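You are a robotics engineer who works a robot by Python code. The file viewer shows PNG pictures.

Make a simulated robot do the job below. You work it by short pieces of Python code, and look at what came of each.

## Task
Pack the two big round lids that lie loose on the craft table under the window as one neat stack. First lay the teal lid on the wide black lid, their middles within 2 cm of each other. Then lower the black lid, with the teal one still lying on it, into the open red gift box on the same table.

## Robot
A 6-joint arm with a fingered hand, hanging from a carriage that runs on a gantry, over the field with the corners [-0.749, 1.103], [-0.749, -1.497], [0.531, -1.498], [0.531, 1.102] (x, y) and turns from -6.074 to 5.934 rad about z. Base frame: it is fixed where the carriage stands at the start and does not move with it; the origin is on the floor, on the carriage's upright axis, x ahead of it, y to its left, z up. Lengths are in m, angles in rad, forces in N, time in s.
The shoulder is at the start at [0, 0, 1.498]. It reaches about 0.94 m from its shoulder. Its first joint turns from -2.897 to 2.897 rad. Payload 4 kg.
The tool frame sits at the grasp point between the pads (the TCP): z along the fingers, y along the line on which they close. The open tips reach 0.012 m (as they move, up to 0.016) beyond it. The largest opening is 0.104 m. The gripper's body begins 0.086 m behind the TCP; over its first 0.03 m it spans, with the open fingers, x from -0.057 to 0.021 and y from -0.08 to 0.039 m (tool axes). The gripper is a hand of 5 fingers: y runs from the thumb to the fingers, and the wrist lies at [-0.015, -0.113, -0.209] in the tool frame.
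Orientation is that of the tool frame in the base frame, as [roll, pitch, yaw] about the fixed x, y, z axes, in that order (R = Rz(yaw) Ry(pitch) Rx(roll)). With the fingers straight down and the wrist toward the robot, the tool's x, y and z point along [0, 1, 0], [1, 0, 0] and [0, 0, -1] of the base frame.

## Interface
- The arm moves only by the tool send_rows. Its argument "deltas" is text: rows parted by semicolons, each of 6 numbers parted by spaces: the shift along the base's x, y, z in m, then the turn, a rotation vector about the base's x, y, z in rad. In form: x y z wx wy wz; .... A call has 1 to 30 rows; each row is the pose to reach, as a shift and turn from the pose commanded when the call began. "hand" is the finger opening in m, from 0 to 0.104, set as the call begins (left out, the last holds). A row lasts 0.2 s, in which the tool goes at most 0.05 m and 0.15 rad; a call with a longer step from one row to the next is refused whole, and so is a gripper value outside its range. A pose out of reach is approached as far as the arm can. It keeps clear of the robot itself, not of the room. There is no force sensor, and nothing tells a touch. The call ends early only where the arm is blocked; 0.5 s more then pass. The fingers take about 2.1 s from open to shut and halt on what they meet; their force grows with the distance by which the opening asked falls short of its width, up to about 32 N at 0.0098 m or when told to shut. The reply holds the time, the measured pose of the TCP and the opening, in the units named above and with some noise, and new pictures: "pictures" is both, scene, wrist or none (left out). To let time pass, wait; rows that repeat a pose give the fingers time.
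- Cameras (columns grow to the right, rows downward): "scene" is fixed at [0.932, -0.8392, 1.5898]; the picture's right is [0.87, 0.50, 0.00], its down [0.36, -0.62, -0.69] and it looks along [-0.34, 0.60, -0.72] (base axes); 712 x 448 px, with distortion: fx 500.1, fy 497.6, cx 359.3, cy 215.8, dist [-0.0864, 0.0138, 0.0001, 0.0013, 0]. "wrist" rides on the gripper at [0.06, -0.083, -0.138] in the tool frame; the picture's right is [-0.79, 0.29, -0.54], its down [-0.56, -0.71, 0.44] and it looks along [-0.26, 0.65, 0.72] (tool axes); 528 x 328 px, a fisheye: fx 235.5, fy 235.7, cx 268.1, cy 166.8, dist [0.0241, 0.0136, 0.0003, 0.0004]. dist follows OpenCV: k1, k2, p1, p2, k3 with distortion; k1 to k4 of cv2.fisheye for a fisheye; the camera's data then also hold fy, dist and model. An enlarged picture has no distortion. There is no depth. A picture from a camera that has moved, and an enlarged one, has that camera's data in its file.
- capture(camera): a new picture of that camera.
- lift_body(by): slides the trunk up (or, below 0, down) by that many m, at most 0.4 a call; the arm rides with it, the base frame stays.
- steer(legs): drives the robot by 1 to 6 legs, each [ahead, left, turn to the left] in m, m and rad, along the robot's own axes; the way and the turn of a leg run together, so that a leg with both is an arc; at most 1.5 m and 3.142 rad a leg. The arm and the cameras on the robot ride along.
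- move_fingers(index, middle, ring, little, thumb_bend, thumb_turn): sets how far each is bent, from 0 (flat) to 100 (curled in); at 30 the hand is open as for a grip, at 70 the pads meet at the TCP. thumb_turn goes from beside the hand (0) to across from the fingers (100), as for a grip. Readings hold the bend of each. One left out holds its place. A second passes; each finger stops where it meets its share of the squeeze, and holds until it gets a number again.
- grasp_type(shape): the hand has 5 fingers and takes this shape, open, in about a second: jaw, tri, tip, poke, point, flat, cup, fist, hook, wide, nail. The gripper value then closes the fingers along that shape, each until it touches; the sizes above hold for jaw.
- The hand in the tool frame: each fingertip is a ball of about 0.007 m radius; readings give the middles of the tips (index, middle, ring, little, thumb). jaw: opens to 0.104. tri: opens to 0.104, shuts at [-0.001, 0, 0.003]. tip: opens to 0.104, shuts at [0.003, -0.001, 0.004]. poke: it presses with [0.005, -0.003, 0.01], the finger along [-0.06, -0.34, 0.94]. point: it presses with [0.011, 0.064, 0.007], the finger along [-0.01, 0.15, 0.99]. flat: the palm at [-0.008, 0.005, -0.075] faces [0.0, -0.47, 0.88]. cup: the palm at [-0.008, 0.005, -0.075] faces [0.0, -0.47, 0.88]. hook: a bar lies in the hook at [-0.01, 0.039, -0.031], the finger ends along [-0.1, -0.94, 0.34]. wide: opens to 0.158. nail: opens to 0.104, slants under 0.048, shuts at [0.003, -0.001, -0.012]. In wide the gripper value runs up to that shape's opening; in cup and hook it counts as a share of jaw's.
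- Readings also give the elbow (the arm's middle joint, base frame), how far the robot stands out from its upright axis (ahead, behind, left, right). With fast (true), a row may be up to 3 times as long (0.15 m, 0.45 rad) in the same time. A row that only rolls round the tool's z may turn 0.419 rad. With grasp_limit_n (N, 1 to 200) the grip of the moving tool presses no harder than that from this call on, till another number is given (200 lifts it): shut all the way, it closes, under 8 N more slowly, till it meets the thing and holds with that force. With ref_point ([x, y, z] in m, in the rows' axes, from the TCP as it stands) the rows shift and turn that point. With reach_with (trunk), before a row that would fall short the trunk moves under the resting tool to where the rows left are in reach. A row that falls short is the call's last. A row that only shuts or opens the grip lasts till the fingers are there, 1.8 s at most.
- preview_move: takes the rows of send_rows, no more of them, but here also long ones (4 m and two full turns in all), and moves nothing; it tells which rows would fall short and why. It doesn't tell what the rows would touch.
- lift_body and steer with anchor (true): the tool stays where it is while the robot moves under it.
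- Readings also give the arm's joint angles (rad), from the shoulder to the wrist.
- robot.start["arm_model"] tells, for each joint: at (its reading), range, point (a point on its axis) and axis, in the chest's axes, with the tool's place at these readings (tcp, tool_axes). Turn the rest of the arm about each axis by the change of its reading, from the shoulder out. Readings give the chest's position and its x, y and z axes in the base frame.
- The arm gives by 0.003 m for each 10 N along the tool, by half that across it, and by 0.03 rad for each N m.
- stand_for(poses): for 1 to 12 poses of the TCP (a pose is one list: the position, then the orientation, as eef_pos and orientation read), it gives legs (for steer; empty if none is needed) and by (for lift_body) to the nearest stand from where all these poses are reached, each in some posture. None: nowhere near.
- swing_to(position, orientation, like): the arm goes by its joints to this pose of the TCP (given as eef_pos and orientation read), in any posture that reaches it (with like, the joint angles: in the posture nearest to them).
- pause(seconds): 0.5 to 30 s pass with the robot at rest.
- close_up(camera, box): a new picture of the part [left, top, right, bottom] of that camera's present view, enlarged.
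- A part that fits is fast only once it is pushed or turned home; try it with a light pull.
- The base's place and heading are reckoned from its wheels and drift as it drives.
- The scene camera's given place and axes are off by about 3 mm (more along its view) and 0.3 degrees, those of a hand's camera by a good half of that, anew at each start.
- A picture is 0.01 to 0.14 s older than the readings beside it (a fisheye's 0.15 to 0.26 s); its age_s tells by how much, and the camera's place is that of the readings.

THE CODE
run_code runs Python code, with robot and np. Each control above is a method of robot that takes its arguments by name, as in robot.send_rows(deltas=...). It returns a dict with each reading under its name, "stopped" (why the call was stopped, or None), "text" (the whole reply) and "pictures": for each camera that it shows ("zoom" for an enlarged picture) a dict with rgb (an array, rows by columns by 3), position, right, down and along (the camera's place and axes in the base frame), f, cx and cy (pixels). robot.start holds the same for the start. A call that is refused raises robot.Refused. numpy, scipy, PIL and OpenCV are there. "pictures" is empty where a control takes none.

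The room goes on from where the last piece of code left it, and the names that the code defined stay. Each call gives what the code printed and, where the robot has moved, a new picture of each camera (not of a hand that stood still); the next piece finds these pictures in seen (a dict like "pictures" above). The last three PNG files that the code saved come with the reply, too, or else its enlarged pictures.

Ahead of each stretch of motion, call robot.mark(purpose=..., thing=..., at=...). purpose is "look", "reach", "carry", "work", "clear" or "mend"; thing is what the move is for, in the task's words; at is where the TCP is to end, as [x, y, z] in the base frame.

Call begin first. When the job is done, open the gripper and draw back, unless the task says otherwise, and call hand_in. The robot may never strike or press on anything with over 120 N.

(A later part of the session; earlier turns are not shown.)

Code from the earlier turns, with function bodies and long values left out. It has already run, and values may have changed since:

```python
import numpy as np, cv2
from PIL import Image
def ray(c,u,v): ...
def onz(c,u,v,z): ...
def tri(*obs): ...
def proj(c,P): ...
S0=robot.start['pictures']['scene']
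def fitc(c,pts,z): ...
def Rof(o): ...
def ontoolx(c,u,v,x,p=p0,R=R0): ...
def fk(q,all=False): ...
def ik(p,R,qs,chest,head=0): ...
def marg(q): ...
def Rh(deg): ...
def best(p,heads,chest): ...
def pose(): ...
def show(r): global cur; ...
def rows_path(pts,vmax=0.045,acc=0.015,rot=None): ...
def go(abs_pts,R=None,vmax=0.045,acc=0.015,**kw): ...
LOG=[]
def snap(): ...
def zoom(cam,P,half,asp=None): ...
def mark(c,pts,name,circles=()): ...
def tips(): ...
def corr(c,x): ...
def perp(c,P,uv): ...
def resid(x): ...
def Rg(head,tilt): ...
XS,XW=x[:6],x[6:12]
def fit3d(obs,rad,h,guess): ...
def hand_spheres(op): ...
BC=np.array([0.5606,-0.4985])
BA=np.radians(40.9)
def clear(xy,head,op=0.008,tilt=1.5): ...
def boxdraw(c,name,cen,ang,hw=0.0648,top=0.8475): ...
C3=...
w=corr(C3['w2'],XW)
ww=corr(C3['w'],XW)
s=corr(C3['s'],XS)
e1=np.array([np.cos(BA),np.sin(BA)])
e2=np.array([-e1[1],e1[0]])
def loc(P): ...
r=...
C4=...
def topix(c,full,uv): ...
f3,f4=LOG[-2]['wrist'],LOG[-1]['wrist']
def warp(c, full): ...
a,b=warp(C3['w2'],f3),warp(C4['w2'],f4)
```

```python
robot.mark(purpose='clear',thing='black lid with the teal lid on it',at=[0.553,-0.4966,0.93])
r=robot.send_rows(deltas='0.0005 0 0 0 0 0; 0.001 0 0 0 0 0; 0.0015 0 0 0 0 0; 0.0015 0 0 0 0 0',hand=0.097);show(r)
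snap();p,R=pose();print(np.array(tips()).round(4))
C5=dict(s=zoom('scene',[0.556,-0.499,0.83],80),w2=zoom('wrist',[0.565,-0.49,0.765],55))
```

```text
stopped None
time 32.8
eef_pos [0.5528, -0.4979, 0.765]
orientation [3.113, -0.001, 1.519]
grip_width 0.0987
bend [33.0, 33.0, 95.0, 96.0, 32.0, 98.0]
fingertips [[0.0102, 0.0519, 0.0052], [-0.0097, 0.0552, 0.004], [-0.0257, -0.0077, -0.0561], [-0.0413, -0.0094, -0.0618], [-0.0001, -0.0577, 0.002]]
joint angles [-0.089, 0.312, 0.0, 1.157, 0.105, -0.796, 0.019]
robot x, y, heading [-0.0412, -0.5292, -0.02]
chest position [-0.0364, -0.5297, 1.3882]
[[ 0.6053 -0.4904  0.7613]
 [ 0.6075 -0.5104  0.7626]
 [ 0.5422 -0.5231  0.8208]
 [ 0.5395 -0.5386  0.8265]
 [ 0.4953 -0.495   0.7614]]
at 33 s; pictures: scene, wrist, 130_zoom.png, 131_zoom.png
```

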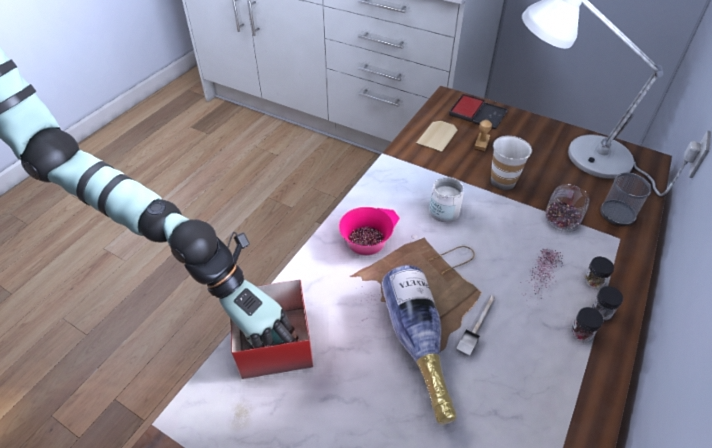

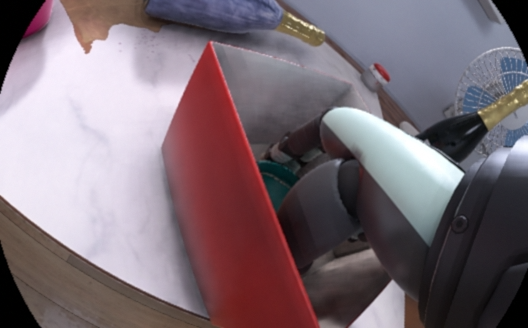

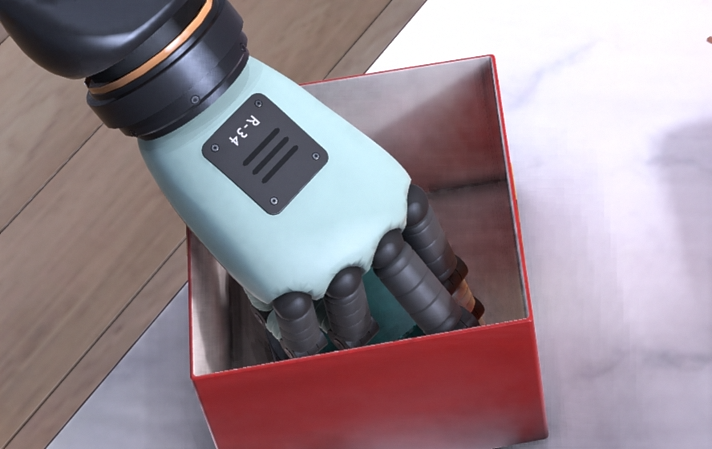

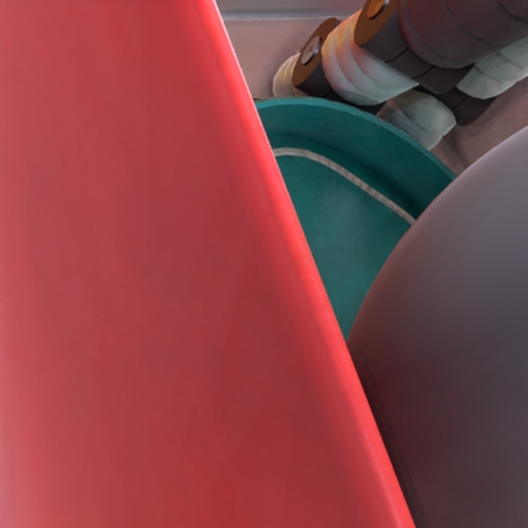

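```python
robot.mark(purpose='clear',thing='black lid with the teal lid on it',at=[0.553,-0.497,0.905])
zs=[0.004,0.012,0.025,0.043,0.065,0.088,0.109,0.126,0.136,0.140]
r=robot.send_rows(deltas='; '.join('0 0 %.4f 0 0 0'%z for z in zs));show(r)
snap();p,R=pose()
C6=dict(s=zoom('scene',[0.556,-0.499,0.82],75),w=zoom('wrist',[0.556,-0.497,0.77],60))
```

```text
stopped None
time 35.2
eef_pos [0.5522, -0.4976, 0.9063]
orientation [3.113, -0.001, 1.519]
grip_width 0.0969
bend [34.0, 33.0, 95.0, 96.0, 32.0, 98.0]
fingertips [[0.0096, 0.0507, 0.0063], [-0.0097, 0.0552, 0.004], [-0.0257, -0.0077, -0.0561], [-0.0413, -0.0094, -0.0618], [-0.0001, -0.0577, 0.002]]
joint angles [-0.115, 0.318, 0.0, 1.587, 0.267, -1.223, -0.134]
robot x, y, heading [-0.0412, -0.5292, -0.02]
chest position [-0.0364, -0.5297, 1.3882]
at 35 s; pictures: scene, wrist, 136_zoom.png, 137_zoom.png
```

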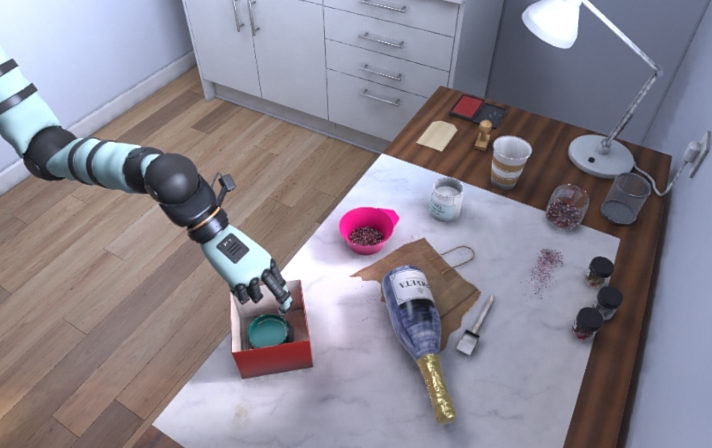

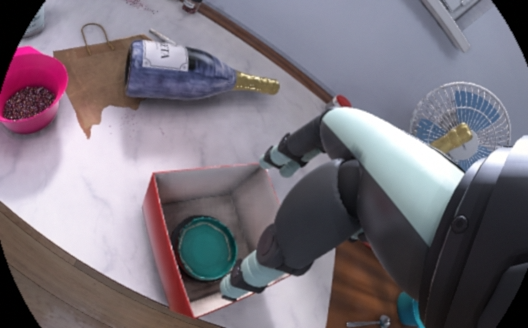

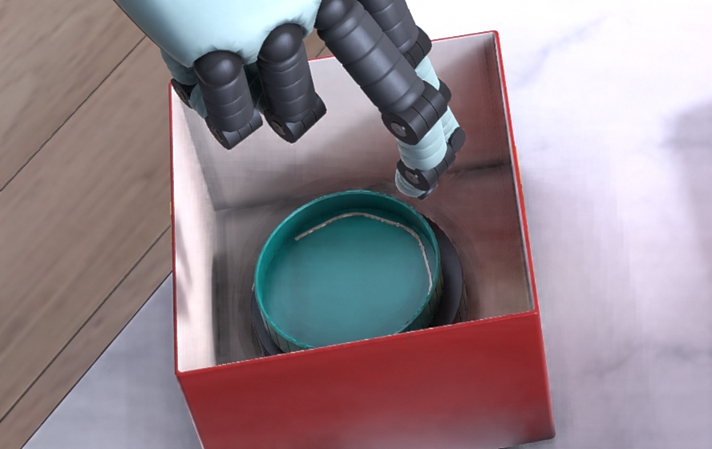

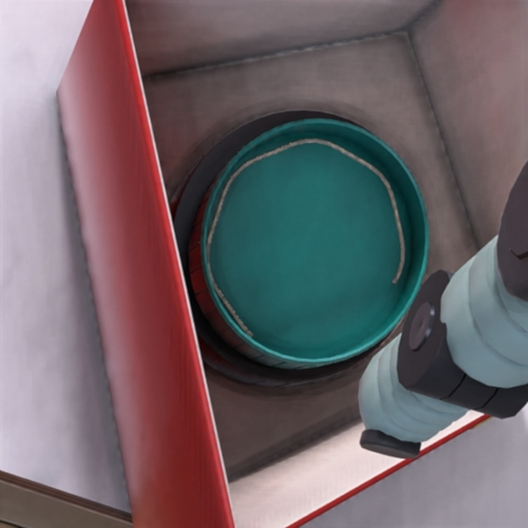

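```python
w=corr(C6['w'],XW);s=corr(C6['s'],XS)
print('teal',fit3d([(w,[(201,245),(225,168),(310,119),(385,147),(429,235),(400,322),(310,365),(235,333)],1),(s,[(255,280),(285,219),(355,190),(415,211),(441,265),(420,315),(280,333)],1)],.0366,.0146,[.554,-.497,.767]))
print('teal top',fitc(w,[(201,245),(225,168),(310,119),(385,147),(429,235),(400,322),(310,365),(235,333)],.7815))
print('black top',fitc(w,[(176,210),(205,158),(250,121),(300,110),(345,118),(275,379),(215,352)],.767),fitc(s,[(432,221),(455,252),(462,285),(453,322),(252,300),(262,345)],.767))
robot.mark(purpose='clear',thing='red gift box',at=[0.552,-0.498,1.016])
show(robot.lift_body(by=0.11))
snap()
a=S0['rgb'];b=LOG[-1]['scene']['rgb']
Image.fromarray(np.dstack([a[...,1],b[...,1],b[...,1]])).resize((1424,896)).save('diff.png')
F=zoom('scene',[0.556,-0.499,0.82],75);Image.fromarray(F['rgb']).save('final.png')
```

```text
teal (array([ 0.5503, -0.4998,  0.7698]), array([-1.4,  1.5]), np.float64(0.0012))
teal top (array([ 0.5509, -0.5008,  0.0373]), np.float64(0.0008))
black top (array([ 0.5533, -0.4999,  0.0429]), np.float64(0.0003)) (array([ 0.5524, -0.4981,  0.0424]), np.float64(0.0003))
stopped None
time 37.1
eef_pos [0.5529, -0.4983, 1.0158]
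orientation [3.113, -0.001, 1.519]
grip_width 0.0969
bend [34.0, 33.0, 95.0, 96.0, 32.0, 98.0]
fingertips [[0.0096, 0.0507, 0.0063], [-0.0097, 0.0552, 0.004], [-0.0257, -0.0077, -0.0561], [-0.0413, -0.0094, -0.0618], [-0.0001, -0.0577, 0.002]]
joint angles [-0.117, 0.319, 0.0, 1.592, 0.272, -1.229, -0.141]
robot x, y, heading [-0.0412, -0.5292, -0.02]
chest position [-0.0354, -0.5295, 1.4963]
at 37 s; pictures: scene, wrist, diff.png, final.png
```

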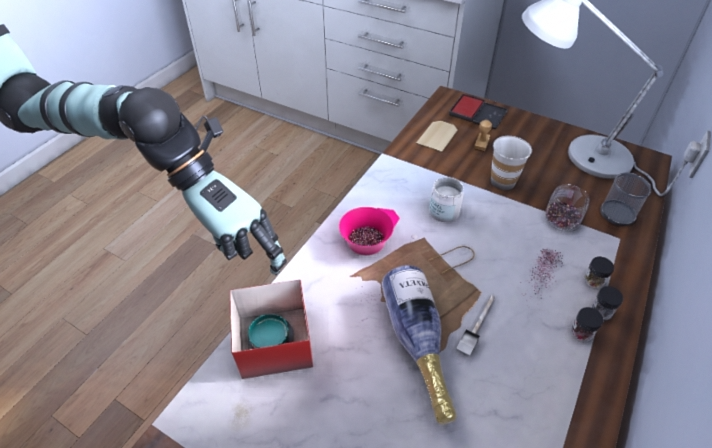

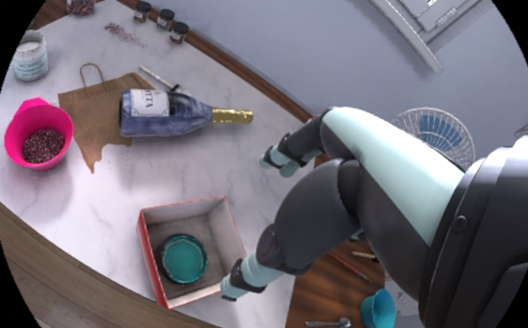

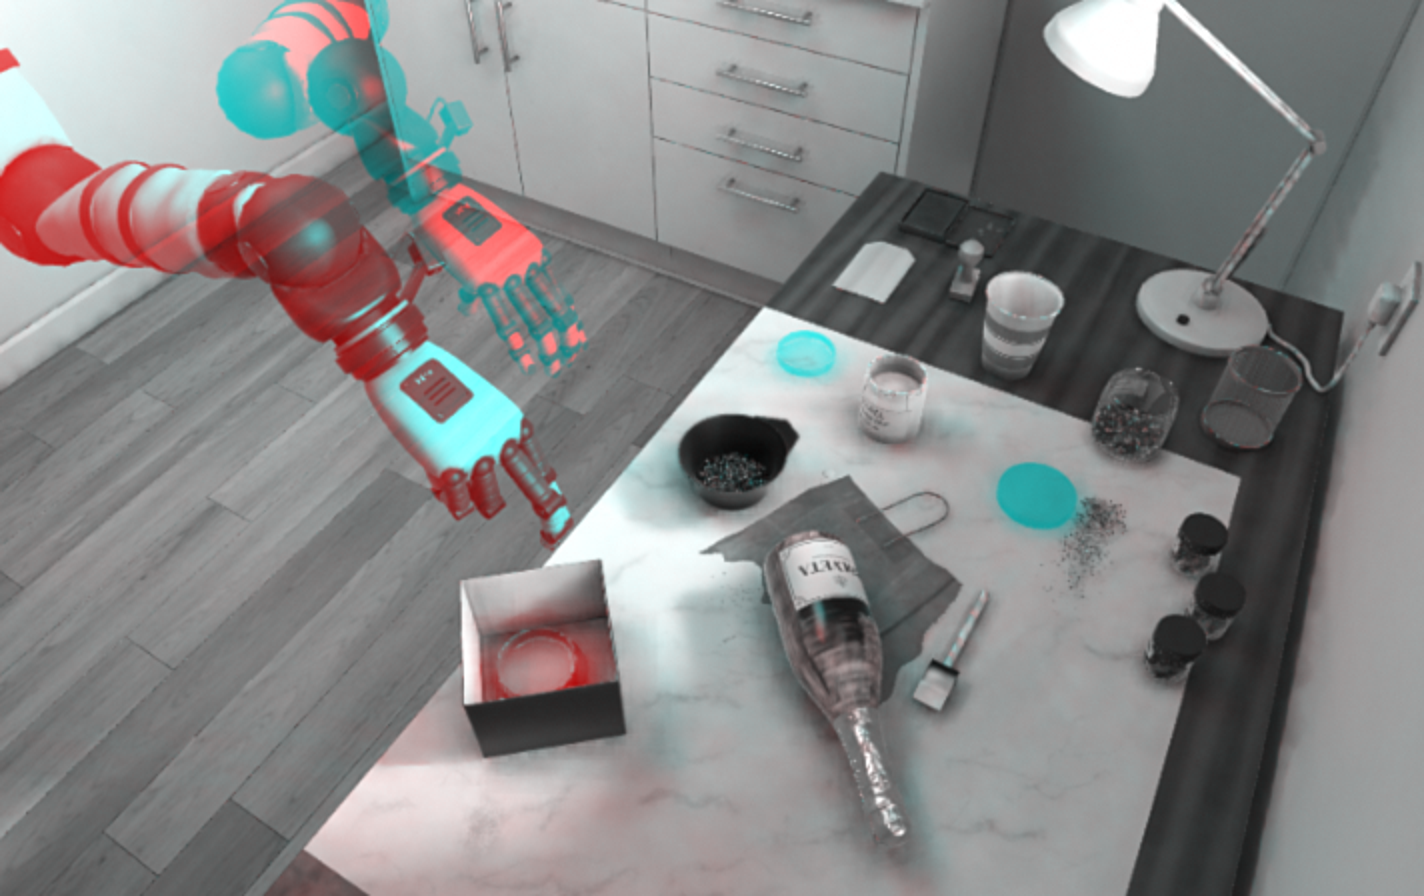

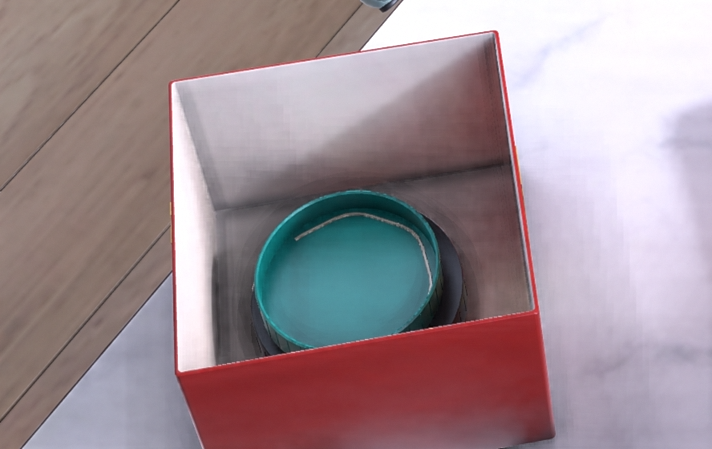

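Request:
hand_in()

```text
Handed in.
```

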